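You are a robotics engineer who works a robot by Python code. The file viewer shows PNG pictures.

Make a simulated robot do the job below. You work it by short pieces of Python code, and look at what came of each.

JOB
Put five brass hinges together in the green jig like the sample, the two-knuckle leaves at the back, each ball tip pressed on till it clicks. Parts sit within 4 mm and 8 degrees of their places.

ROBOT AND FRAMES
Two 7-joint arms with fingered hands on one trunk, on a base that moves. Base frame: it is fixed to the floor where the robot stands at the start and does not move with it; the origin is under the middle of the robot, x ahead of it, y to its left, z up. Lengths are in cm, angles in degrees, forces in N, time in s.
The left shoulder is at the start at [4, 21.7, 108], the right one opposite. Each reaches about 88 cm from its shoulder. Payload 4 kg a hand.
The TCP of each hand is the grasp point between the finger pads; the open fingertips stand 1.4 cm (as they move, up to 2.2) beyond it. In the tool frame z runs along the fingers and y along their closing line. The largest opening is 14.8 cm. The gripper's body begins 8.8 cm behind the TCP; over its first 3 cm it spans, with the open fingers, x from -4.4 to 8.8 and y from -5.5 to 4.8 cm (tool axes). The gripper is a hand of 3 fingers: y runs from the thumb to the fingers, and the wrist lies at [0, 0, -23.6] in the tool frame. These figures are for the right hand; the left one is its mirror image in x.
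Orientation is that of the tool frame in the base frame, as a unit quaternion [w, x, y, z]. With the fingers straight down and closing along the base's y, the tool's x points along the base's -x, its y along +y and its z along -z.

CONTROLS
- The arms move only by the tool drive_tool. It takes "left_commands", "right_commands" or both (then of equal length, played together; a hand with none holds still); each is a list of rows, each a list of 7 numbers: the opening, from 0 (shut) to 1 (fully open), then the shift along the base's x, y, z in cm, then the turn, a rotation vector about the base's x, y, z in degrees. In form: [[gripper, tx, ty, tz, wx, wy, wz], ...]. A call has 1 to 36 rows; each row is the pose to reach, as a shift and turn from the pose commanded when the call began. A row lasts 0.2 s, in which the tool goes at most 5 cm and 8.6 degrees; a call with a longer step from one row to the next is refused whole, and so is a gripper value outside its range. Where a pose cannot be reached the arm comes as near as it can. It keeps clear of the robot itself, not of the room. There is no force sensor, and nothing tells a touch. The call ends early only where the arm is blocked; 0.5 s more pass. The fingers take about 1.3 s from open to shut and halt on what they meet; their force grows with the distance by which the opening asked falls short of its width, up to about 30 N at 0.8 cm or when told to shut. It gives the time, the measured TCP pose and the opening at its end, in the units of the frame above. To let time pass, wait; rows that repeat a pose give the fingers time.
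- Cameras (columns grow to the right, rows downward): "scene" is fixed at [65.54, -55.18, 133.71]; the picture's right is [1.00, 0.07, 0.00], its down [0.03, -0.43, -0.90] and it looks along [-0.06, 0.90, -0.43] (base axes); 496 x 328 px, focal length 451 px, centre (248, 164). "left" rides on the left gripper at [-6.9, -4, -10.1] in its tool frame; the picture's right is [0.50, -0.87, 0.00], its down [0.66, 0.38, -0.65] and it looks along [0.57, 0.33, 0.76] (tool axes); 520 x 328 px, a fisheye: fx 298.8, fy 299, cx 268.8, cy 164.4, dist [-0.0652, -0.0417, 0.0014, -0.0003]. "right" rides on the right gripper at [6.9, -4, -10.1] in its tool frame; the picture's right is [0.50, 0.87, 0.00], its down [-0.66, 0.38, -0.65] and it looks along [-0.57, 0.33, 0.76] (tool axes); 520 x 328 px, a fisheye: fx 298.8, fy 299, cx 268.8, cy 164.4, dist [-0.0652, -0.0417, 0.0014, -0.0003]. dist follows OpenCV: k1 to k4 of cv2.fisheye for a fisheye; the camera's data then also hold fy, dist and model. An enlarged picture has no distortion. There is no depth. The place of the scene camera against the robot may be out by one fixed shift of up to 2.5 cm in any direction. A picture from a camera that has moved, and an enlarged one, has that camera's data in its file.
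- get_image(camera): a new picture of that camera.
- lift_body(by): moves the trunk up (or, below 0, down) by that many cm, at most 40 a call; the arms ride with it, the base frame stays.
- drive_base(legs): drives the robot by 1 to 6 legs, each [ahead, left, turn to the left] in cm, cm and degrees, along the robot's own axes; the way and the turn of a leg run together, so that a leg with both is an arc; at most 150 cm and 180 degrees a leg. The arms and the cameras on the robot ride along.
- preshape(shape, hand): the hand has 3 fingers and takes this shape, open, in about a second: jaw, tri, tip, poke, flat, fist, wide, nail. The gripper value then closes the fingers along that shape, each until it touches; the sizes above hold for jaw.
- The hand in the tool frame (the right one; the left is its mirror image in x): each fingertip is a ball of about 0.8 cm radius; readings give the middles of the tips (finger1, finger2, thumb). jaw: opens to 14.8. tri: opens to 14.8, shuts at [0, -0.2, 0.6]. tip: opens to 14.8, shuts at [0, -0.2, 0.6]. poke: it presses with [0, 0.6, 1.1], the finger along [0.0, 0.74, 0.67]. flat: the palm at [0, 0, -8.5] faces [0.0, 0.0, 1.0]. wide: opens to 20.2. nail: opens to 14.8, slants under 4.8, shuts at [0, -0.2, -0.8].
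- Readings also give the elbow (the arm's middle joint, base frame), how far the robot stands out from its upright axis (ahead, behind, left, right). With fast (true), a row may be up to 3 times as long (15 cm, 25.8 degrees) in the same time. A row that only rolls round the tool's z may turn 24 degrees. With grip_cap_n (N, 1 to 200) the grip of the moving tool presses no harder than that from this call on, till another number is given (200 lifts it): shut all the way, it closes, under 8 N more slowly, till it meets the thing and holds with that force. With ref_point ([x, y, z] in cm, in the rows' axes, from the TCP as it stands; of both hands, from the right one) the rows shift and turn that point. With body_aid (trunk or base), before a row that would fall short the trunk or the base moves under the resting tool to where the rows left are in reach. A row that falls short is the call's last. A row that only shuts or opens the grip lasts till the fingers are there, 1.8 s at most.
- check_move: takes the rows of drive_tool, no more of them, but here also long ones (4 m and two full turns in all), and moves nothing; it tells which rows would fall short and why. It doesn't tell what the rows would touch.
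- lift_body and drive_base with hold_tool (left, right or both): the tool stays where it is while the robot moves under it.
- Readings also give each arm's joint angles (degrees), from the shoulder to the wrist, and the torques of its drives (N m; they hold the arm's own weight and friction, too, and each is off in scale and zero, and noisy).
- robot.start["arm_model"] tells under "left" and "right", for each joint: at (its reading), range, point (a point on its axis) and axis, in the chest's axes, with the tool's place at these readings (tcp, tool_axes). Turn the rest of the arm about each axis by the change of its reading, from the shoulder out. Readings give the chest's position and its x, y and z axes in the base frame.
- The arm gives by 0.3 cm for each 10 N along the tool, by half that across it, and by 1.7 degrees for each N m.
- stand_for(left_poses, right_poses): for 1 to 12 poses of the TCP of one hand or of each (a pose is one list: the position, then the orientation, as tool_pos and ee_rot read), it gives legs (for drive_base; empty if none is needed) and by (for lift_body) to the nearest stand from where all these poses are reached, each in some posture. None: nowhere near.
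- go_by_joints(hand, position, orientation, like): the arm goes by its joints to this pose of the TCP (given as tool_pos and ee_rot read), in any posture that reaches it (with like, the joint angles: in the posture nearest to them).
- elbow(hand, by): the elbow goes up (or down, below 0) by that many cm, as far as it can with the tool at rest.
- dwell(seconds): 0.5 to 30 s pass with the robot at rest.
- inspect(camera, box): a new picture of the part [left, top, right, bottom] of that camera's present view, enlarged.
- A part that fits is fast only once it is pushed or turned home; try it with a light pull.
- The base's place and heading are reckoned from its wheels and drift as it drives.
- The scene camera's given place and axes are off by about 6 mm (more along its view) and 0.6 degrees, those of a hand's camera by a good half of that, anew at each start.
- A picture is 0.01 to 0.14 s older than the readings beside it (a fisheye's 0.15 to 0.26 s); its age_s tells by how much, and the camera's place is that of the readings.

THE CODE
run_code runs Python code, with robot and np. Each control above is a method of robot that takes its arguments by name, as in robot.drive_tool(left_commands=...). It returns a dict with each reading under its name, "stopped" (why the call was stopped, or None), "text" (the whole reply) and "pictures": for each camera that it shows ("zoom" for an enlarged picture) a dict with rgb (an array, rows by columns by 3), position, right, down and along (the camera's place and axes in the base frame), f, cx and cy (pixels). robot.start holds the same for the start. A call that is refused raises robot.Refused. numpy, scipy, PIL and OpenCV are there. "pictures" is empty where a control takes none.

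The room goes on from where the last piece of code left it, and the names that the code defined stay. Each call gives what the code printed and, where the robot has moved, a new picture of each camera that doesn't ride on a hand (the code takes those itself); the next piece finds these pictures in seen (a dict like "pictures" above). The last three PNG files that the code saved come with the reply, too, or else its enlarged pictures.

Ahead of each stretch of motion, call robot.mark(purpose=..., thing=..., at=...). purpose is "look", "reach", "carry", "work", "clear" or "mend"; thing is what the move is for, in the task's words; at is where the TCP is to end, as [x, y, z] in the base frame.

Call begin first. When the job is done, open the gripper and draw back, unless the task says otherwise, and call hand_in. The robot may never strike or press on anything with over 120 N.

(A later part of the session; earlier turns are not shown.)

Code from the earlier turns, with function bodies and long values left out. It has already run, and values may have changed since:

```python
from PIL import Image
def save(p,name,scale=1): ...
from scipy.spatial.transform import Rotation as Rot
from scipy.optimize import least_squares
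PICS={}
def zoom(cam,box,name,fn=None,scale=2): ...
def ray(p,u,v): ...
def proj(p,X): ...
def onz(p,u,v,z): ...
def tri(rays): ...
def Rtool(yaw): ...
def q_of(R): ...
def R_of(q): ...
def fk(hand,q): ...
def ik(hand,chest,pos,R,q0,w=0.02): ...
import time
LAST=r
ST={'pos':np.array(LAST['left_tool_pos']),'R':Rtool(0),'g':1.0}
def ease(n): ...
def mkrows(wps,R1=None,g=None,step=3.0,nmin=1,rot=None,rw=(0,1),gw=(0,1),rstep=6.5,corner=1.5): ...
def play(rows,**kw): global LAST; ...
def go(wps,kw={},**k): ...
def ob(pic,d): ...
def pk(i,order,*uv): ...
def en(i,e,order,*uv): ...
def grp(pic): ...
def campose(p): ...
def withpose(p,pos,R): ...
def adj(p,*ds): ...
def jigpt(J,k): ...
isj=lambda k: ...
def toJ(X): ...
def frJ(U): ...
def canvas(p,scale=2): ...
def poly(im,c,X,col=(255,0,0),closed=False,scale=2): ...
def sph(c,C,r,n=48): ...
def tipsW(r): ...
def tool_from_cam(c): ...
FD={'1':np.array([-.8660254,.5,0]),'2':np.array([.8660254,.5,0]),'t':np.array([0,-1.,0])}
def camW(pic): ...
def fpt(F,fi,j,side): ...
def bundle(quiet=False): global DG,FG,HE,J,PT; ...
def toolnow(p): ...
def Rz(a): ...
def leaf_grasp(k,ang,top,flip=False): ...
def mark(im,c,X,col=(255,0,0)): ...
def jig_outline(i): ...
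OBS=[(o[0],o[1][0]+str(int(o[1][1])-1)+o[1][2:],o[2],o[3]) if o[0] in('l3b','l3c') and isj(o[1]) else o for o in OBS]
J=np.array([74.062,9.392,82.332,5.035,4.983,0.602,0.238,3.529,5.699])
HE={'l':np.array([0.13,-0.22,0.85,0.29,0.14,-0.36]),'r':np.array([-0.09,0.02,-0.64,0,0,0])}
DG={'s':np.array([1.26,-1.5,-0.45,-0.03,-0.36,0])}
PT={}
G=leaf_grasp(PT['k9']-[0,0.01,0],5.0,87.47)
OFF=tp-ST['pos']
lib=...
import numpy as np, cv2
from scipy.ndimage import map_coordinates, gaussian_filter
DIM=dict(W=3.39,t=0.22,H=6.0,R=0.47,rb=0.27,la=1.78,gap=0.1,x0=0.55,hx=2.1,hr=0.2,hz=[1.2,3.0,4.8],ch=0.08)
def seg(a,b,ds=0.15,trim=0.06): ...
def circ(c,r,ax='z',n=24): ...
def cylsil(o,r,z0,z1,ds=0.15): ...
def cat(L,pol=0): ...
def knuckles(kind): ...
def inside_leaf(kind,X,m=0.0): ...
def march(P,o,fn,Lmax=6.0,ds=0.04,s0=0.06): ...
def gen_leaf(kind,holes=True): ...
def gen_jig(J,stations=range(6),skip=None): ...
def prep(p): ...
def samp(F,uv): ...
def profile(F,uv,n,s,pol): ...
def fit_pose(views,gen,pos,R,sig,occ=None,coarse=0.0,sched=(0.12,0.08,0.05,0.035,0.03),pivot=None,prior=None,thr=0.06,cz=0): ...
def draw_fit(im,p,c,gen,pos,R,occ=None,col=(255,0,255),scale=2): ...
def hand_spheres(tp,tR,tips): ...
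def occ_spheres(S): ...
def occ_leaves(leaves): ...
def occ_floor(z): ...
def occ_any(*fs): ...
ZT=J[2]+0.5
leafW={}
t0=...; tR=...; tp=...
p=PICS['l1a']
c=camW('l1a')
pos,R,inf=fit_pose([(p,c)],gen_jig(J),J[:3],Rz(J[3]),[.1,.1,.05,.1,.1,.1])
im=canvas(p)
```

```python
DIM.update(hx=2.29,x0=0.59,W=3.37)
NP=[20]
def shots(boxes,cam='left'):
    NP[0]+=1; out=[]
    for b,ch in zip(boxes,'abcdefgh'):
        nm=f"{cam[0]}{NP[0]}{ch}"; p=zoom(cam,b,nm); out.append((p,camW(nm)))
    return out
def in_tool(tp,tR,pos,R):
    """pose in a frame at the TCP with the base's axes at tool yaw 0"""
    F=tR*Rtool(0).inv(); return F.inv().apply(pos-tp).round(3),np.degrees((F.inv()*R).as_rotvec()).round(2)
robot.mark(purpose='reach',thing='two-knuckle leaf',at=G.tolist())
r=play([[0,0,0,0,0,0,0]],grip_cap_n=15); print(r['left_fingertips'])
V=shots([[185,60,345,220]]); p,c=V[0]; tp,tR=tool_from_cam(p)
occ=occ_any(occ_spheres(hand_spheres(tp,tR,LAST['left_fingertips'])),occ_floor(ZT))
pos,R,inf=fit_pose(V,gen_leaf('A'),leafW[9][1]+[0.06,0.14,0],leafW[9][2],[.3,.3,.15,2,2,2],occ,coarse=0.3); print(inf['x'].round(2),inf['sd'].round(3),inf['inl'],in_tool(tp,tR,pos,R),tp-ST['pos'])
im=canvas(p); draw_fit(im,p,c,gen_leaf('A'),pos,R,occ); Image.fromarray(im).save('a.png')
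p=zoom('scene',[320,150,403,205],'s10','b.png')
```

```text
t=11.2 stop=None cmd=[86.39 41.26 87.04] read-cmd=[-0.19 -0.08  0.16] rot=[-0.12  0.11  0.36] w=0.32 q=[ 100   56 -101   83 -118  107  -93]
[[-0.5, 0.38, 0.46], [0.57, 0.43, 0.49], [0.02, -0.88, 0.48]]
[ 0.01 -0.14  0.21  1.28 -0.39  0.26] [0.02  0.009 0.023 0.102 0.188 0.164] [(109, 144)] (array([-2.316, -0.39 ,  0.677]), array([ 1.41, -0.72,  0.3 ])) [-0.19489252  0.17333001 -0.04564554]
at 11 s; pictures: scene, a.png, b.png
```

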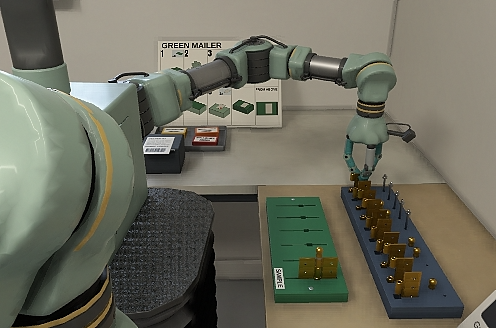

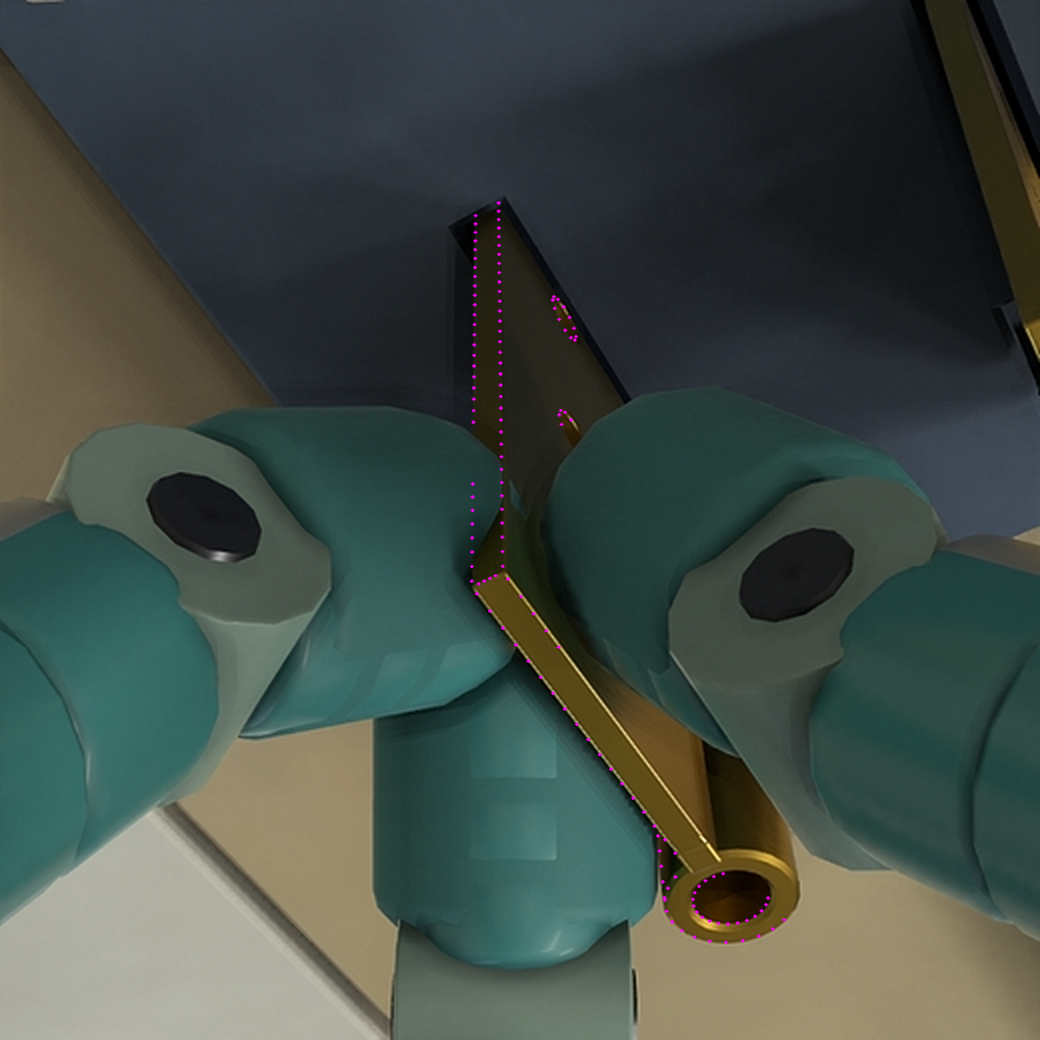

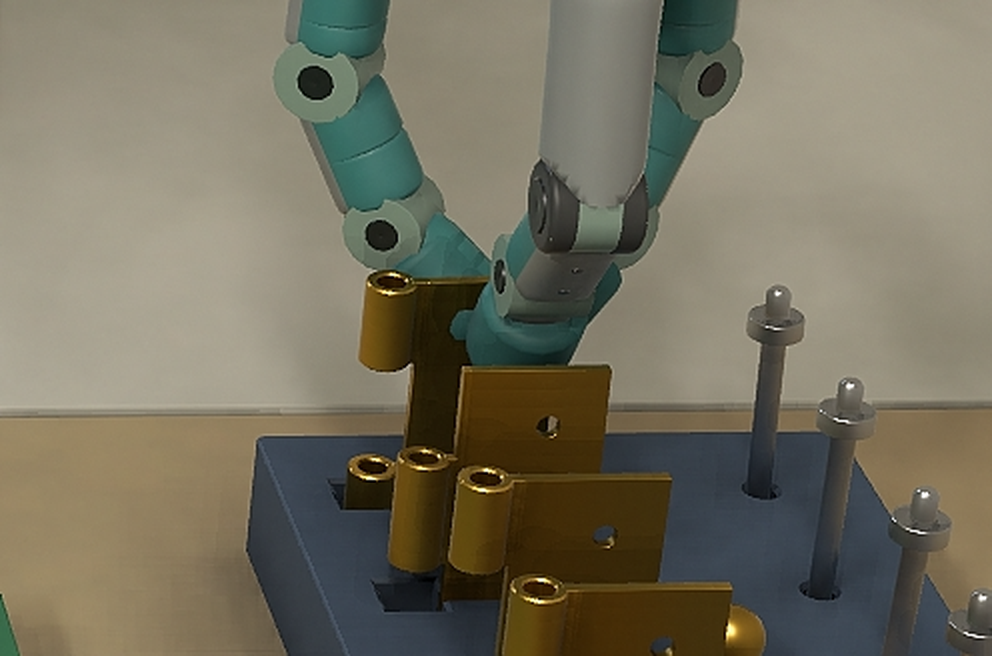

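```python
def station(i,u=0,z=0): return frJ([u,i*J[4],z])
rel=np.array([-2.316,-0.39,0.55])
T=station(5,0,6.0+1.0)-Rz(J[3]).apply(rel)
OFF=np.array([-0.2,0.0,0.05])
robot.mark(purpose='carry',thing='two-knuckle leaf',at=(T-[0,0,2.6]).tolist())
P0=ST['pos'].copy()
r=go([P0+[0,0,1.6],P0+[0,0,6.6],[*(T-OFF)[:2],P0[2]+5.5],T-OFF],step=2.0,corner=2.5); print(r['left_fingertips'])
p=robot.get_image(camera='left')['pictures']['left']; save(p,'a.png',2)
V=shots([[200,20,350,220]]); save(V[0][0],'b.png',2)
p=zoom('scene',[262,165,345,220],'s11','c.png')
```

```text
t=14.1 stop=None cmd=[74.28 34.8  88.56] read-cmd=[-0.19 -0.22  0.24] rot=[-0.12  0.11  0.36] w=0.3 q=[ 103   67  -98  118 -120  111  -71]
[[-0.5, 0.38, 0.46], [0.57, 0.43, 0.49], [0.02, -0.88, 0.48]]
at 14 s; pictures: scene, a.png, b.png, c.png
```

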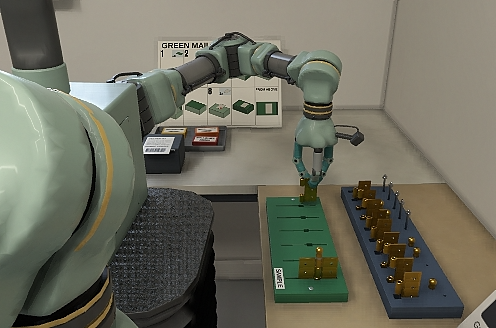

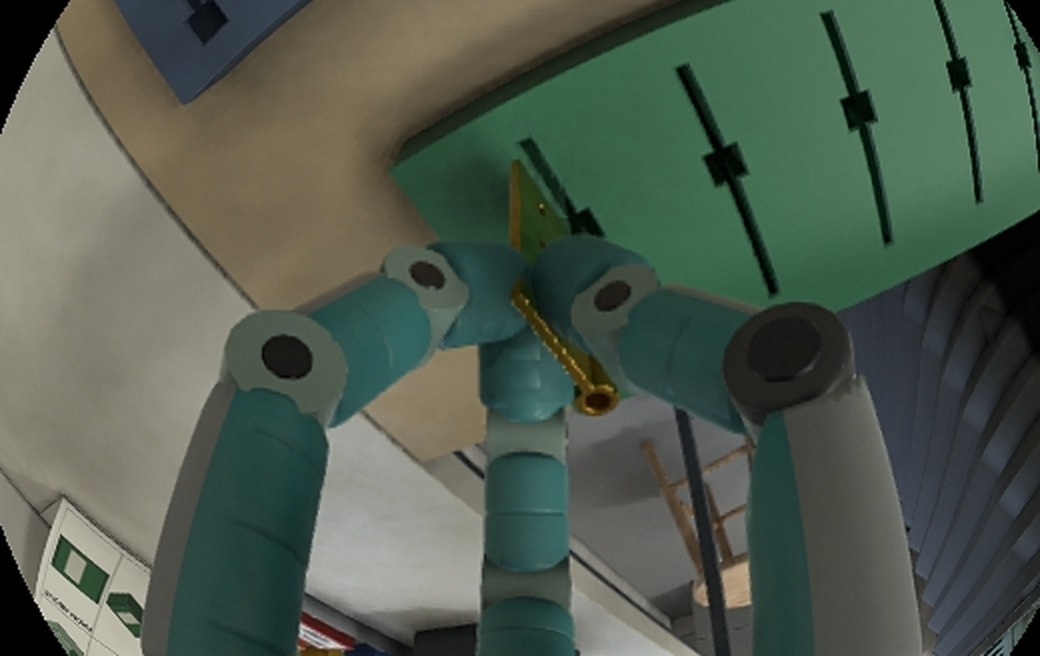

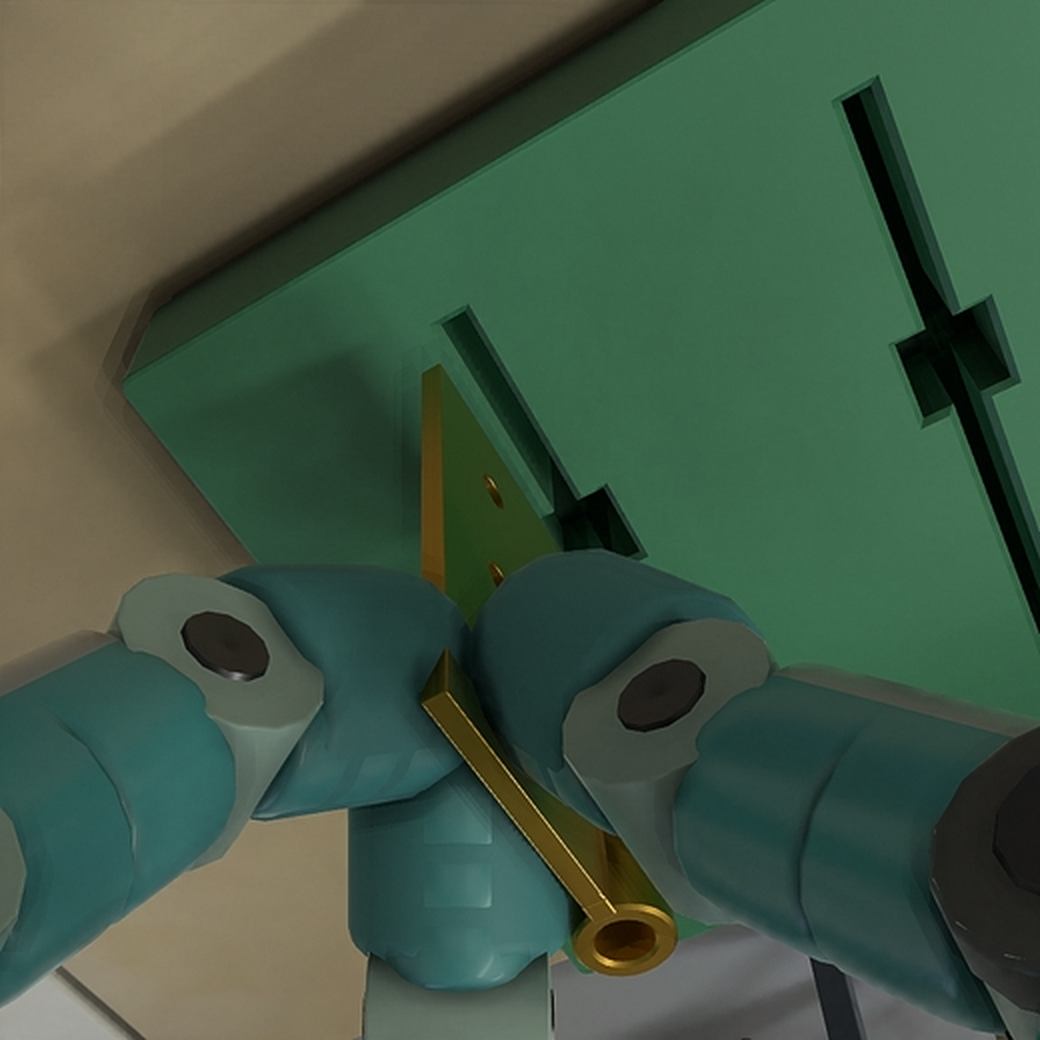

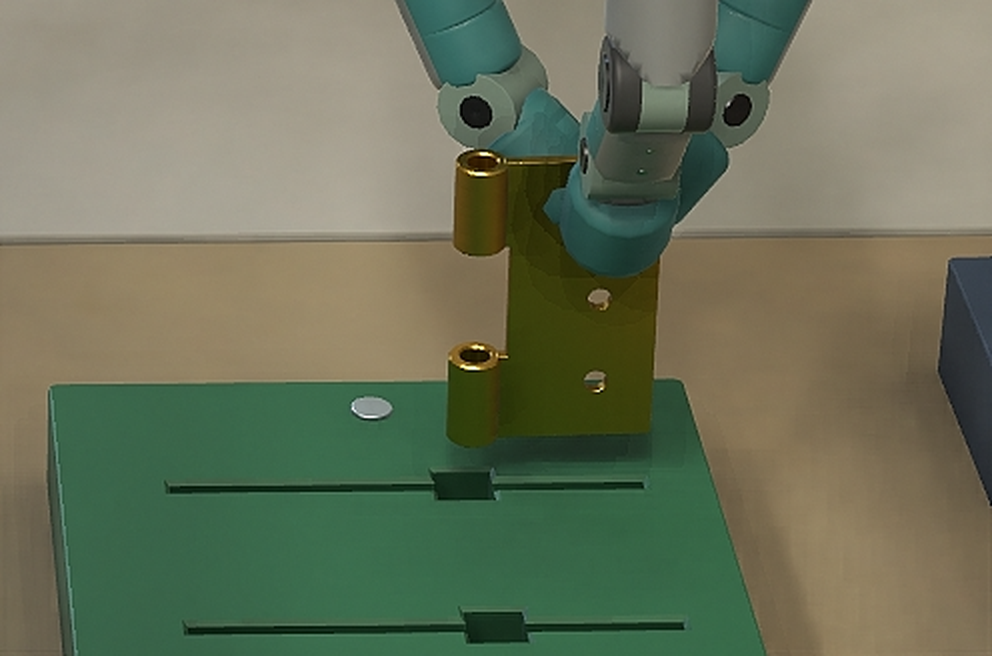

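```python
def inv_apply(c,pos0,R0,pos1,R1):
    """the world model seemed to be at (pos1,R1) instead of (pos0,R0): move the camera the other way"""
    D=R0*R1.inv(); cp,cR=campose(c); return withpose(c,pos0+D.apply(cp-pos1),D*cR)
def hand_occ(tp,tR): return occ_spheres(hand_spheres(tp,tR,LAST['left_fingertips']))
def true_tool(c):
    pos,R=campose(c); R0=R*Rot.from_rotvec(np.radians(HE['l'][3:])).inv(); p0=pos-R0.apply(HE['l'][:3])
    return tool_from_cam(withpose(c,p0,R0))
JIGL=[('A',station(0,0,4.41),Rz(J[3])),('B',station(0,0,4.41),Rz(J[3]+180))]
def localize(V,extra=[],verbose=True,coarse=0.3):
    tp,tR=true_tool(V[0][1]); occ=occ_any(hand_occ(tp,tR),occ_leaves(JIGL+extra))
    pos,R,inf=fit_pose(V,gen_jig(J),J[:3],Rz(J[3]),[.25,.25,.25,.15,.15,.15],occ,coarse=coarse,pivot=tp)
    V2=[(p,inv_apply(c,J[:3],Rz(J[3]),pos,R)) for p,c in V]
    if verbose: print('loc',inf['x'].round(2),'sd',inf['sd'].round(2),inf['inl'])
    return V2,occ
def from_tool(tp,tR,rel,rv): 
    F=tR*Rtool(0).inv(); return tp+F.apply(rel),F*Rot.from_rotvec(np.radians(rv))
def report_leaf(i,pos,R,kind='A'):
    Rj=Rz(J[3]+(180 if kind=='B' else 0)); o=np.array([0,i*J[4],0])
    print('top',(toJ(pos)-o).round(3),'bottom knuckle',(toJ(pos+R.apply([0,0,-6]))-o).round(3),'bottom outer',(toJ(pos+R.apply([DIM['W'],0,-6]))-o).round(3),'tilt',np.degrees(Rz(J[3]).inv().apply((R*Rj.inv()).as_rotvec())).round(2))
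def crop_pair(ims,fn):
    h=max(i.shape[0] for i in ims); Image.fromarray(np.concatenate([np.pad(i,((0,h-i.shape[0]),(0,0),(0,0))) for i in ims],1)).save(fn)
SV=[(PICS['s3'],camW('s3'))]
pos,R,inf=fit_pose(SV,gen_jig(J),J[:3],Rz(J[3]),[.1,.1,.1,.05,.05,.05],pivot=station(3)); print('scene vs jig',inf['x'].round(3),inf['inl'])
V=shots([[210,40,330,220],[320,0,480,160]])
tp,tR=true_tool(V[0][1]); g=from_tool(tp,tR,[-2.316,-0.39,0.6],[1.4,-0.7,0.3])
V,occj=localize(V,[('A',*g)]); tp,tR=true_tool(V[0][1]); print('tool-cmd',(tp-ST['pos']).round(3),np.degrees((tR*ST['R'].inv()).as_rotvec()).round(2))
g=from_tool(tp,tR,[-2.316,-0.39,0.6],[1.4,-0.7,0.3]); occ=hand_occ(tp,tR)
S=[(PICS['s11'],camW('s11'))]
for vs in (V[:1],V[:1]+S):
    pos,R,inf=fit_pose(vs,gen_leaf('A'),*g,[.3,.3,.3,3,3,3],occ,coarse=0.2,sched=(0.2,0.15,0.1,0.07,0.05,0.035,0.03)); print(inf['x'].round(2),inf['sd'].round(2),inf['inl'],in_tool(tp,tR,pos,R)); report_leaf(5,pos,R)
for (p,c),fn in zip((V[0],S[0]),('a.png','b.png')):
    im=canvas(p); draw_fit(im,p,c,gen_leaf('A'),pos,R,occ); draw_fit(im,p,c,gen_jig(J),J[:3],Rz(J[3]),occj,(255,255,0)); Image.fromarray(im).save(fn)
```

```text
scene vs jig [ 0.014 -0.008  0.003  0.023 -0.033  0.021] [(429, 434)]
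loc [-0.2   0.13 -0.03 -0.16  0.04 -0.04] sd [0.02 0.01 0.02 0.06 0.08 0.04] [(78, 78), (318, 336)]
tool-cmd [-0.032 -0.055  0.17 ] [-0.06  0.2   0.26]
[-0.02  0.04  0.12  0.27 -0.14  0.37] [0.02 0.01 0.02 0.07 0.14 0.15] [(159, 183)] (array([-2.33 , -0.352,  0.724]), array([ 1.66, -0.86,  0.67]))
top [ 0.15  -0.031  7.303] bottom knuckle [0.218 0.139 1.305] bottom outer [3.588 0.178 1.345] tilt [ 1.62 -0.66  0.67]
[-0.16 -0.07 -0.11 -0.04 -0.59 -0.37] [0.01 0.01 0.01 0.09 0.13 0.22] [(72, 158), (215, 254)] (array([-2.479, -0.447,  0.486]), array([ 1.3 , -1.29, -0.07]))
top [ 1.000e-03 -1.260e-01  7.065e+00] bottom knuckle [0.114 0.006 1.067] bottom outer [3.484e+00 2.000e-03 1.131e+00] tilt [ 1.26 -1.08 -0.07]
at 14 s; pictures: a.png, b.png
```

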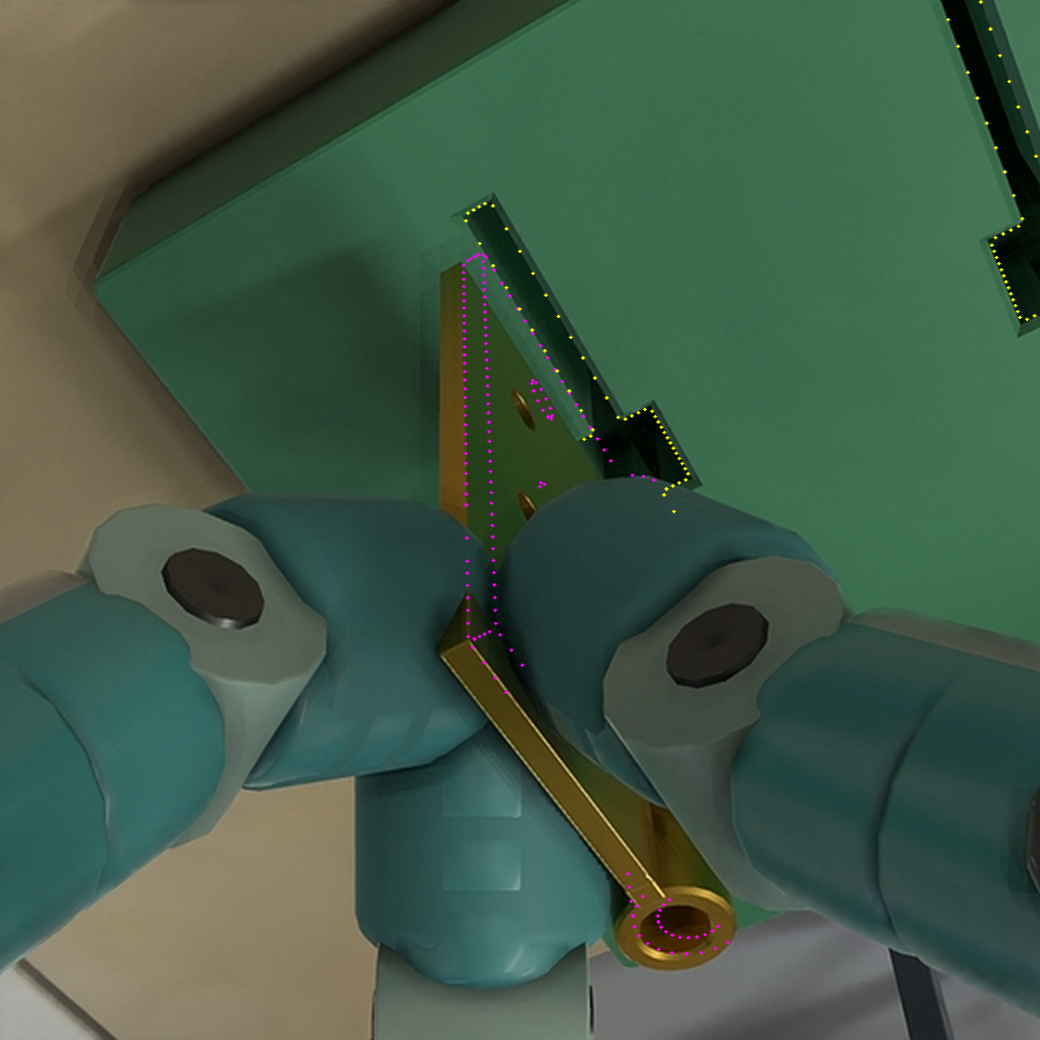

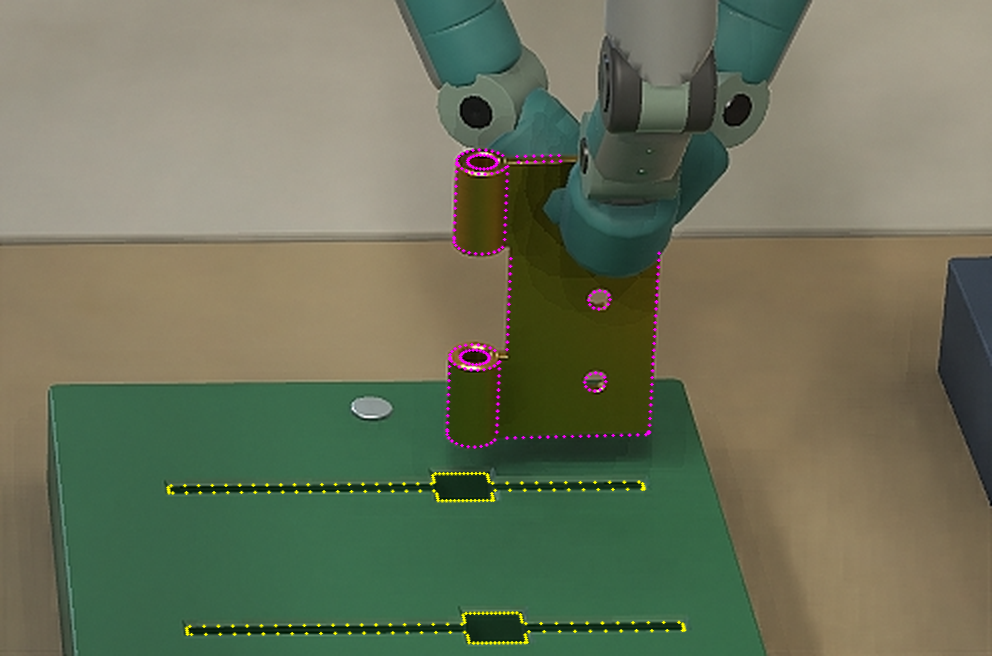

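```python
def hand_occ(tp,tR):
    S=hand_spheres(tp,tR,LAST['left_fingertips']); S[:,3]-=0.2; return occ_spheres(S)
def score(views,gen,pos,R,occ):
    tot=0
    for p,c in views:
        P,T,pol=gen(R.inv().apply(c['position']-pos));X=pos+R.apply(P)
        uv=proj(c,X);h,w=p['rgb'].shape[:2];k=(uv[:,0]>4)&(uv[:,0]<w-4)&(uv[:,1]>4)&(uv[:,1]<h-4)&~occ(X,c['position'])
        if not k.any(): continue
        t=proj(c,X[k]+R.apply(T[k])*0.01)-uv[k];t/=np.linalg.norm(t,axis=1)[:,None]+1e-12
        tot+=np.minimum(profile(prep(p),uv[k],np.c_[-t[:,1],t[:,0]],np.array([-.7,0,.7]),pol[k]).max(1),0.4).mean()
    return tot
def fit2(V,S,gen,pos,R,sig,occ,coarse=0.25,rng=0.5,pivot=None):
    pos1,R1,inf=fit_pose(V,gen,pos,R,sig,occ,coarse=coarse,sched=(0.15,0.1,0.07,0.05,0.035),pivot=pivot)
    if not S: return pos1,R1,inf
    ctr=pos1 if pivot is None else pivot
    d=ctr-V[0][1]['position'];d/=np.linalg.norm(d);ss=np.arange(-rng,rng+.01,0.04)
    sc_=[score(S,gen,pos1+d*s,R1,occ) for s in ss];s=ss[np.argmax(sc_)]
    pos2,R2,inf=fit_pose(V+S,gen,pos1+d*s,R1,sig,occ,sched=(0.08,0.06,0.045,0.035,0.03),pivot=pivot); inf['s']=s
    return pos2,R2,inf
occ=hand_occ(tp,tR)
pos,R,inf=fit2(V[:1],S,gen_leaf('A'),*g,[.3,.3,.3,3,3,3],occ,pivot=g[0]+[1.5,0,-3]); print(inf['s'],inf['inl'],in_tool(tp,tR,pos,R)); report_leaf(5,pos,R)
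for it in range(2):
  for key,rng in (('W',.06),('H',.15),('R',.04),('rb',.04),('t',.04),('la',.1),('x0',.06),('hx',.06),('hr',.04)):
    v0=DIM[key];vs=v0+np.linspace(-rng,rng,9);sc_=[]
    for v in vs: DIM[key]=v; sc_.append(score(V[:1]+S,gen_leaf('A'),pos,R,occ))
    DIM[key]=float(vs[np.argmax(np.convolve(np.pad(sc_,1,'edge'),[.25,.5,.25],'valid'))])
  pos,R,inf=fit_pose(V[:1]+S,gen_leaf('A'),pos,R,[.3,.3,.3,3,3,3],occ,sched=(0.05,0.035,0.03)); print({k:np.round(v,3) for k,v in DIM.items()},inf['inl']); report_leaf(5,pos,R)
print(in_tool(tp,tR,pos,R))
for (p,c),fn in zip((V[0],S[0]),('a.png','b.png')):
    im=canvas(p); draw_fit(im,p,c,gen_leaf('A'),pos,R,occ); Image.fromarray(im).save(fn)
```

```text
0.2999999999999996 [(127, 218), (207, 260)] (array([-2.475, -0.23 ,  0.374]), array([ 1.35, -1.62,  0.29]))
top [5.000e-03 9.100e-02 6.953e+00] bottom knuckle [0.153 0.229 0.956] bottom outer [3.522 0.245 1.04 ] tilt [ 1.31 -1.42  0.29]
{'W': np.float64(3.355), 't': np.float64(0.25), 'H': np.float64(6.0), 'R': np.float64(0.47), 'rb': np.float64(0.25), 'la': np.float64(1.805), 'gap': np.float64(0.1), 'x0': np.float64(0.53), 'hx': np.float64(2.245), 'hr': np.float64(0.18), 'hz': array([1.2, 3. , 4.8]), 'ch': np.float64(0.08)} [(137, 220), (192, 260)]
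top [0.    0.1   6.956] bottom knuckle [0.181 0.207 0.96 ] bottom outer [3.535 0.223 1.061] tilt [ 1.01 -1.73  0.29]
{'W': np.float64(3.34), 't': np.float64(0.23), 'H': np.float64(5.962), 'R': np.float64(0.47), 'rb': np.float64(0.26), 'la': np.float64(1.805), 'gap': np.float64(0.1), 'x0': np.float64(0.53), 'hx': np.float64(2.23), 'hr': np.float64(0.18), 'hz': array([1.2, 3. , 4.8]), 'ch': np.float64(0.08)} [(127, 215), (196, 259)]
top [3.000e-03 1.060e-01 6.917e+00] bottom knuckle [0.17  0.229 0.921] bottom outer [3.509 0.247 1.014] tilt [ 1.17 -1.6   0.33]
(array([-2.477, -0.214,  0.338]), array([ 1.2 , -1.8 ,  0.33]))
at 14 s; pictures: a.png, b.png
```

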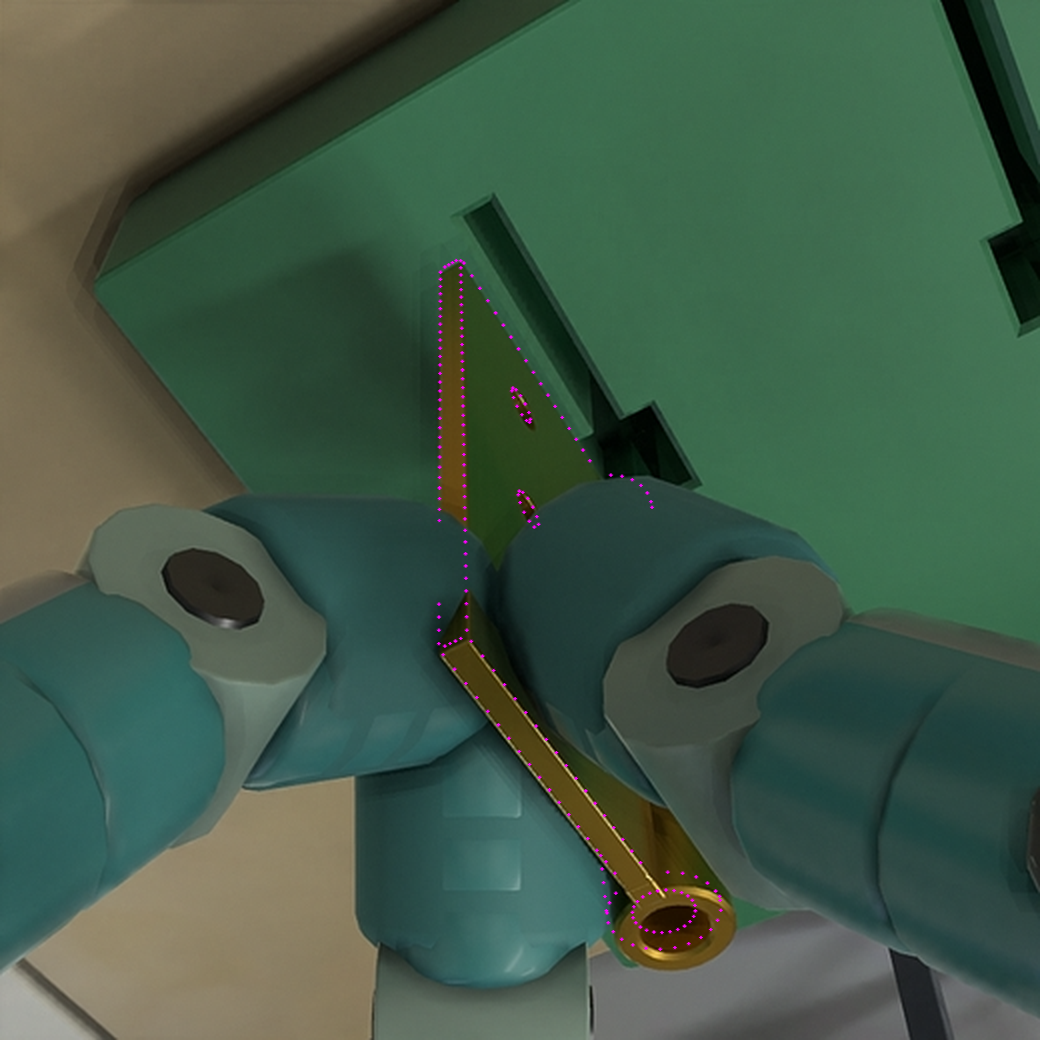

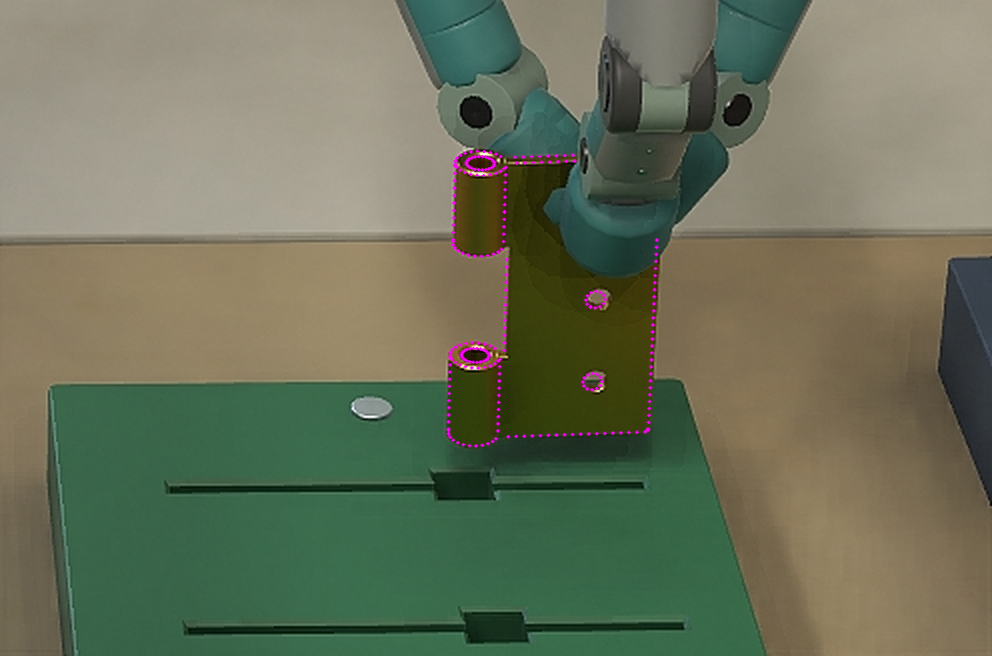

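```python
DIM.update(W=3.38,t=0.22,H=6.0,R=0.47,rb=0.26,la=1.78,x0=0.57,hx=2.29,hr=0.2)
ch,cs=V[0][1],S[0][1]
for n,a_,b_ in (('k',(676,927),(481,162)),('bo',(462,261),(651,433)),('hole',(523,409),(595,382))):
    X,e=tri([ray(ch,a_[0]/2,a_[1]/2),ray(cs,b_[0]/2,b_[1]/2)]); print(n,(toJ(X)-[0,5*J[4],0]).round(3),np.round(e,3))
print({k:v for k,v in ch.items() if k not in('rgb','_f')})
pos,R,inf=fit_pose(V[:1],gen_leaf('A'),*g,[.3,.3,.3,3,3,3],occ,coarse=0.2,sched=(0.2,0.15,0.1,0.07,0.05,0.035,0.03)); print(inf['inl']); report_leaf(5,pos,R)
im=canvas(V[0][0]); draw_fit(im,*V[0],gen_leaf('A'),pos,R,occ); Image.fromarray(im).save('a.png')
im=canvas(S[0][0]); draw_fit(im,*S[0],gen_leaf('A'),pos,R,occ); Image.fromarray(im).save('b.png')
im=canvas(V[1][0]); draw_fit(im,*V[1],gen_jig(J),J[:3],Rz(J[3]),occj); Image.fromarray(im).save('c.png')
```

```text
k [-0.03   0.017  6.997] [0.047 0.047]
bo [3.521 0.112 1.062] [0.041 0.041]
hole [2.38  0.076 2.216] [0.04 0.04]
{'position': array([81.1563802 , 31.41211071, 98.06765617]), 'right': array([-4.15395729e-01, -9.09640797e-01, -9.27781840e-05]), 'down': array([-0.68940489,  0.31475646,  0.65241802]), 'along': array([-0.59343684,  0.27107562, -0.7578593 ]), 'f': 800.5, 'cx': 256.1, 'cy': 366.1, 'age_s': 0.205}
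[(168, 220)]
top [ 0.147 -0.042  7.308] bottom knuckle [0.213 0.14  1.311] bottom outer [3.592 0.179 1.349] tilt [ 1.74 -0.64  0.66]
at 14 s; pictures: a.png, b.png, c.png
```

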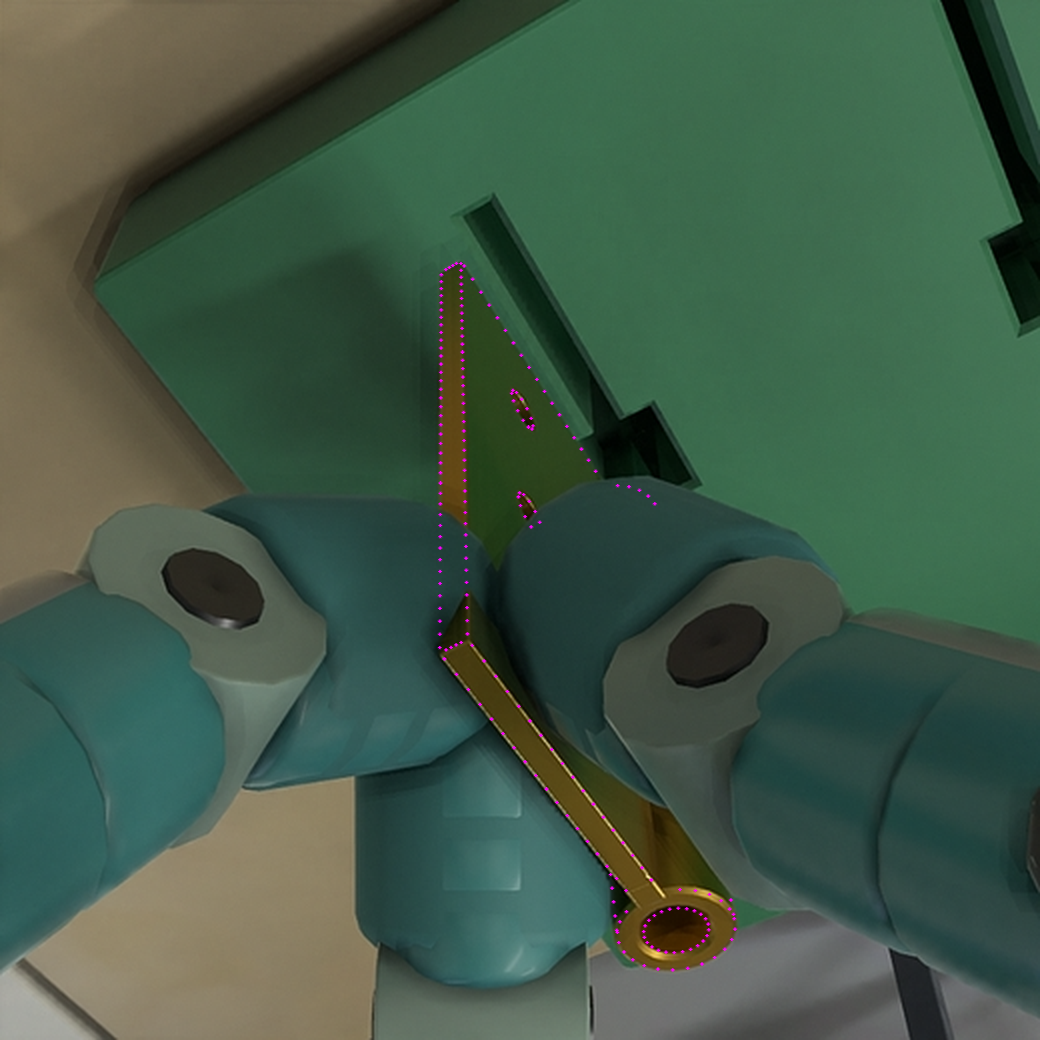

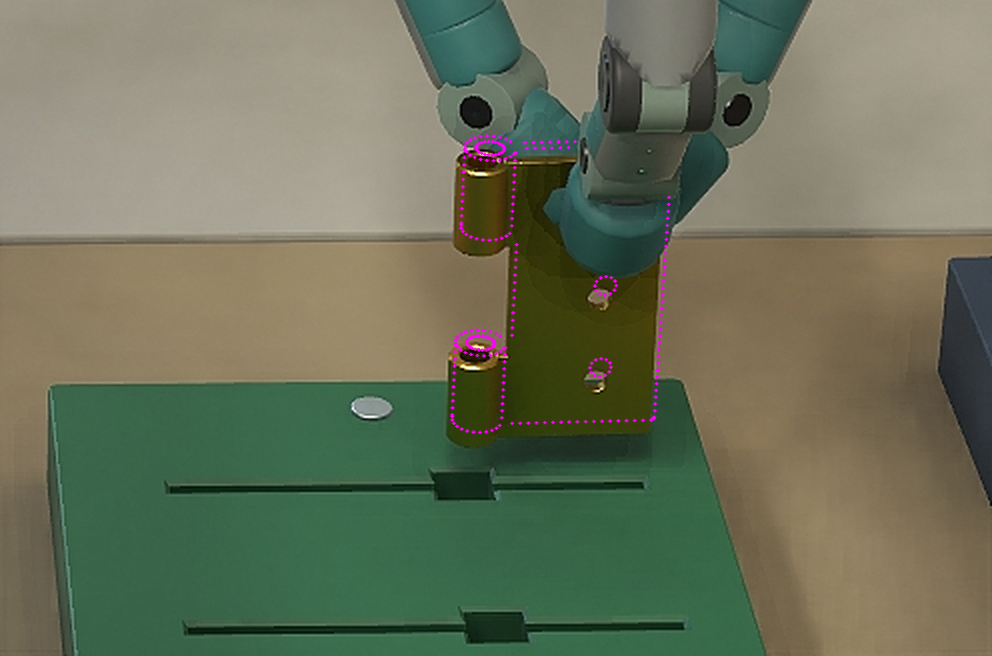

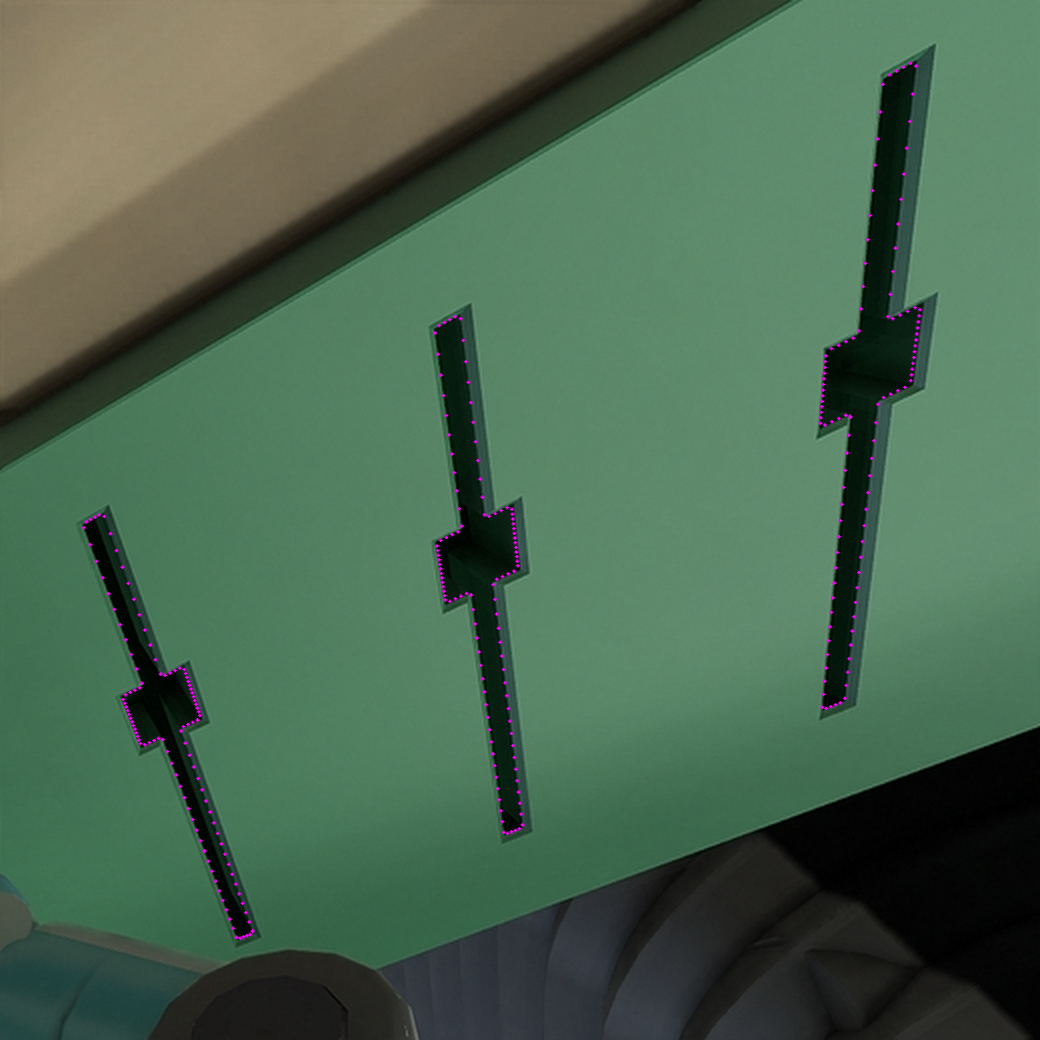

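```python
S2=shots([[262,165,345,220]],'scene')
for s_ in (S,S2):
    p1,R1_,inf=fit_pose(s_,gen_leaf('A'),pos+[-0.12,0,-0.27],R,[.3,.02,.3,.3,3,.3],occ,coarse=0.0); print(inf['inl']); report_leaf(5,p1,R1_)
print([k for k in PICS])
old=[(PICS['l22a'],camW('l22a'))]
for vs in (old,shots([[200,20,350,220]])):
    vv,_=localize(vs,[('A',pos,R)])
    p1,R1_,inf=fit_pose(vv,gen_leaf('A'),pos,R,[.3,.3,.3,3,3,3],occ,coarse=0.15); print(inf['inl']); report_leaf(5,p1,R1_)
```

```text
[(235, 260)]
top [ 0.01  -0.032  6.985] bottom knuckle [0.142 0.173 0.99 ] bottom outer [3.521 0.205 1.066] tilt [ 1.95 -1.27  0.57]
[(231, 260)]
top [ 0.01  -0.032  6.986] bottom knuckle [0.143 0.173 0.991] bottom outer [3.522 0.205 1.066] tilt [ 1.96 -1.27  0.56]
['r0a', 'r0b', 's0', 'L1', 'R1', 'r1a', 'r1b', 'l1a', 'r1c', 'r1d', 's1', 'L2', 's2', 'l2a', 'l2b', 's3', 's4', 's5', 's6', 'l2c', 's7', 'l2d', 'l2e', 'l2f', 'L3', 'l3a', 's8', 'l3b', 'l3c', 'l4a', 's9', 'l4b', 'l21a', 's10', 'l22a', 's11', 'l23a', 'l23b', 's24a']
loc [-0.21  0.11 -0.03 -0.03 -0.   -0.03] sd [0.02 0.02 0.02 0.14 0.14 0.07] [(128, 139)]
[(174, 220)]
top [ 0.154 -0.029  7.306] bottom knuckle [0.216 0.145 1.309] bottom outer [3.596 0.185 1.345] tilt [ 1.65 -0.6   0.69]
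loc [-0.21  0.11 -0.03 -0.03 -0.   -0.03] sd [0.02 0.02 0.02 0.14 0.14 0.07] [(128, 139)]
[(173, 220)]
top [ 0.153 -0.028  7.304] bottom knuckle [0.216 0.146 1.307] bottom outer [3.595 0.185 1.344] tilt [ 1.66 -0.61  0.68]
at 14 s; pictures: 075_zoom.png, 076_zoom.png
```

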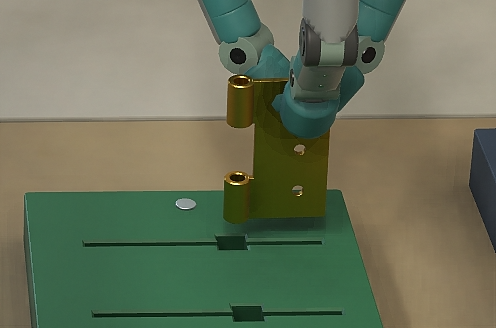

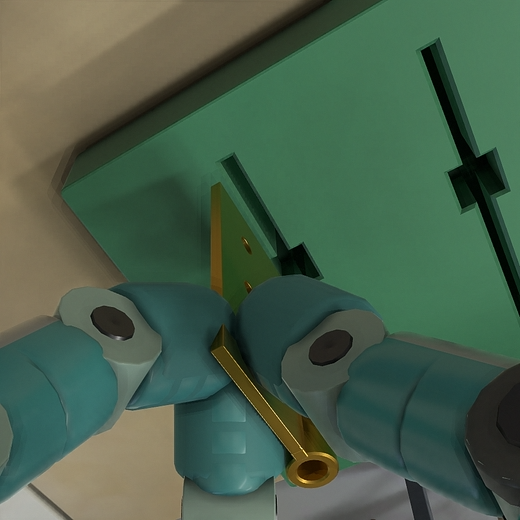

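```python
LAST=robot.dwell(seconds=0.5); print(LAST['time'],np.array(LAST['left_tool_pos'])-ST['pos'])
V=shots([[210,40,330,220],[320,0,480,160]]); S=shots([[262,165,345,220]],'scene')
print('camdata-cmd',tool_from_cam(V[0][0])[0]-ST['pos'])
V,occj=localize(V,[('A',pos,R)]); tp,tR=true_tool(V[0][1]); print('tool-cmd',(tp-ST['pos']).round(3),np.degrees((tR*ST['R'].inv()).as_rotvec()).round(2))
g=from_tool(tp,tR,[-2.33,-0.352,0.724],[1.66,-0.86,0.67]); occ=hand_occ(tp,tR)
pos,R,inf=fit_pose(V[:1],gen_leaf('A'),*g,[.3,.3,.3,3,3,3],occ,coarse=0.15); print(inf['inl'],in_tool(tp,tR,pos,R)); report_leaf(5,pos,R)
pos,R,inf=fit2(V[:1],S,gen_leaf('A'),*g,[.3,.3,.3,3,3,3],occ); print(inf['s'],inf['inl'],in_tool(tp,tR,pos,R)); report_leaf(5,pos,R)
ims=[]
for (p,c) in (V[0],S[0]):
    im=canvas(p); draw_fit(im,p,c,gen_leaf('A'),pos,R,occ); ims.append(im)
crop_pair([ims[0][150:1000,350:800],ims[1][:,350:750]],'a.png')
```

```text
14.6 [-0.19516912 -0.21947897  0.24505123]
camdata-cmd [-0.2398036   0.06510408  0.15022285]
loc [-0.14  0.17  0.14 -0.18  0.09 -0.  ] sd [0.02 0.01 0.02 0.06 0.08 0.04] [(65, 68), (315, 336)]
tool-cmd [-0.098 -0.105  0.006] [-0.06  0.14  0.23]
[(169, 221)] (array([-2.334, -0.368,  0.731]), array([ 1.72, -0.82,  0.83]))
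top [ 0.075 -0.089  7.142] bottom knuckle [0.145 0.086 1.145] bottom outer [3.524 0.132 1.186] tilt [ 1.67 -0.68  0.8 ]
0.13999999999999968 [(162, 220), (222, 258)] (array([-2.422, -0.322,  0.597]), array([ 1.6 , -1.27,  0.79]))
top [-0.012 -0.043  7.009] bottom knuckle [0.104 0.12  1.012] bottom outer [3.483 0.163 1.079] tilt [ 1.55 -1.13  0.75]
at 15 s; pictures: scene, a.png
```

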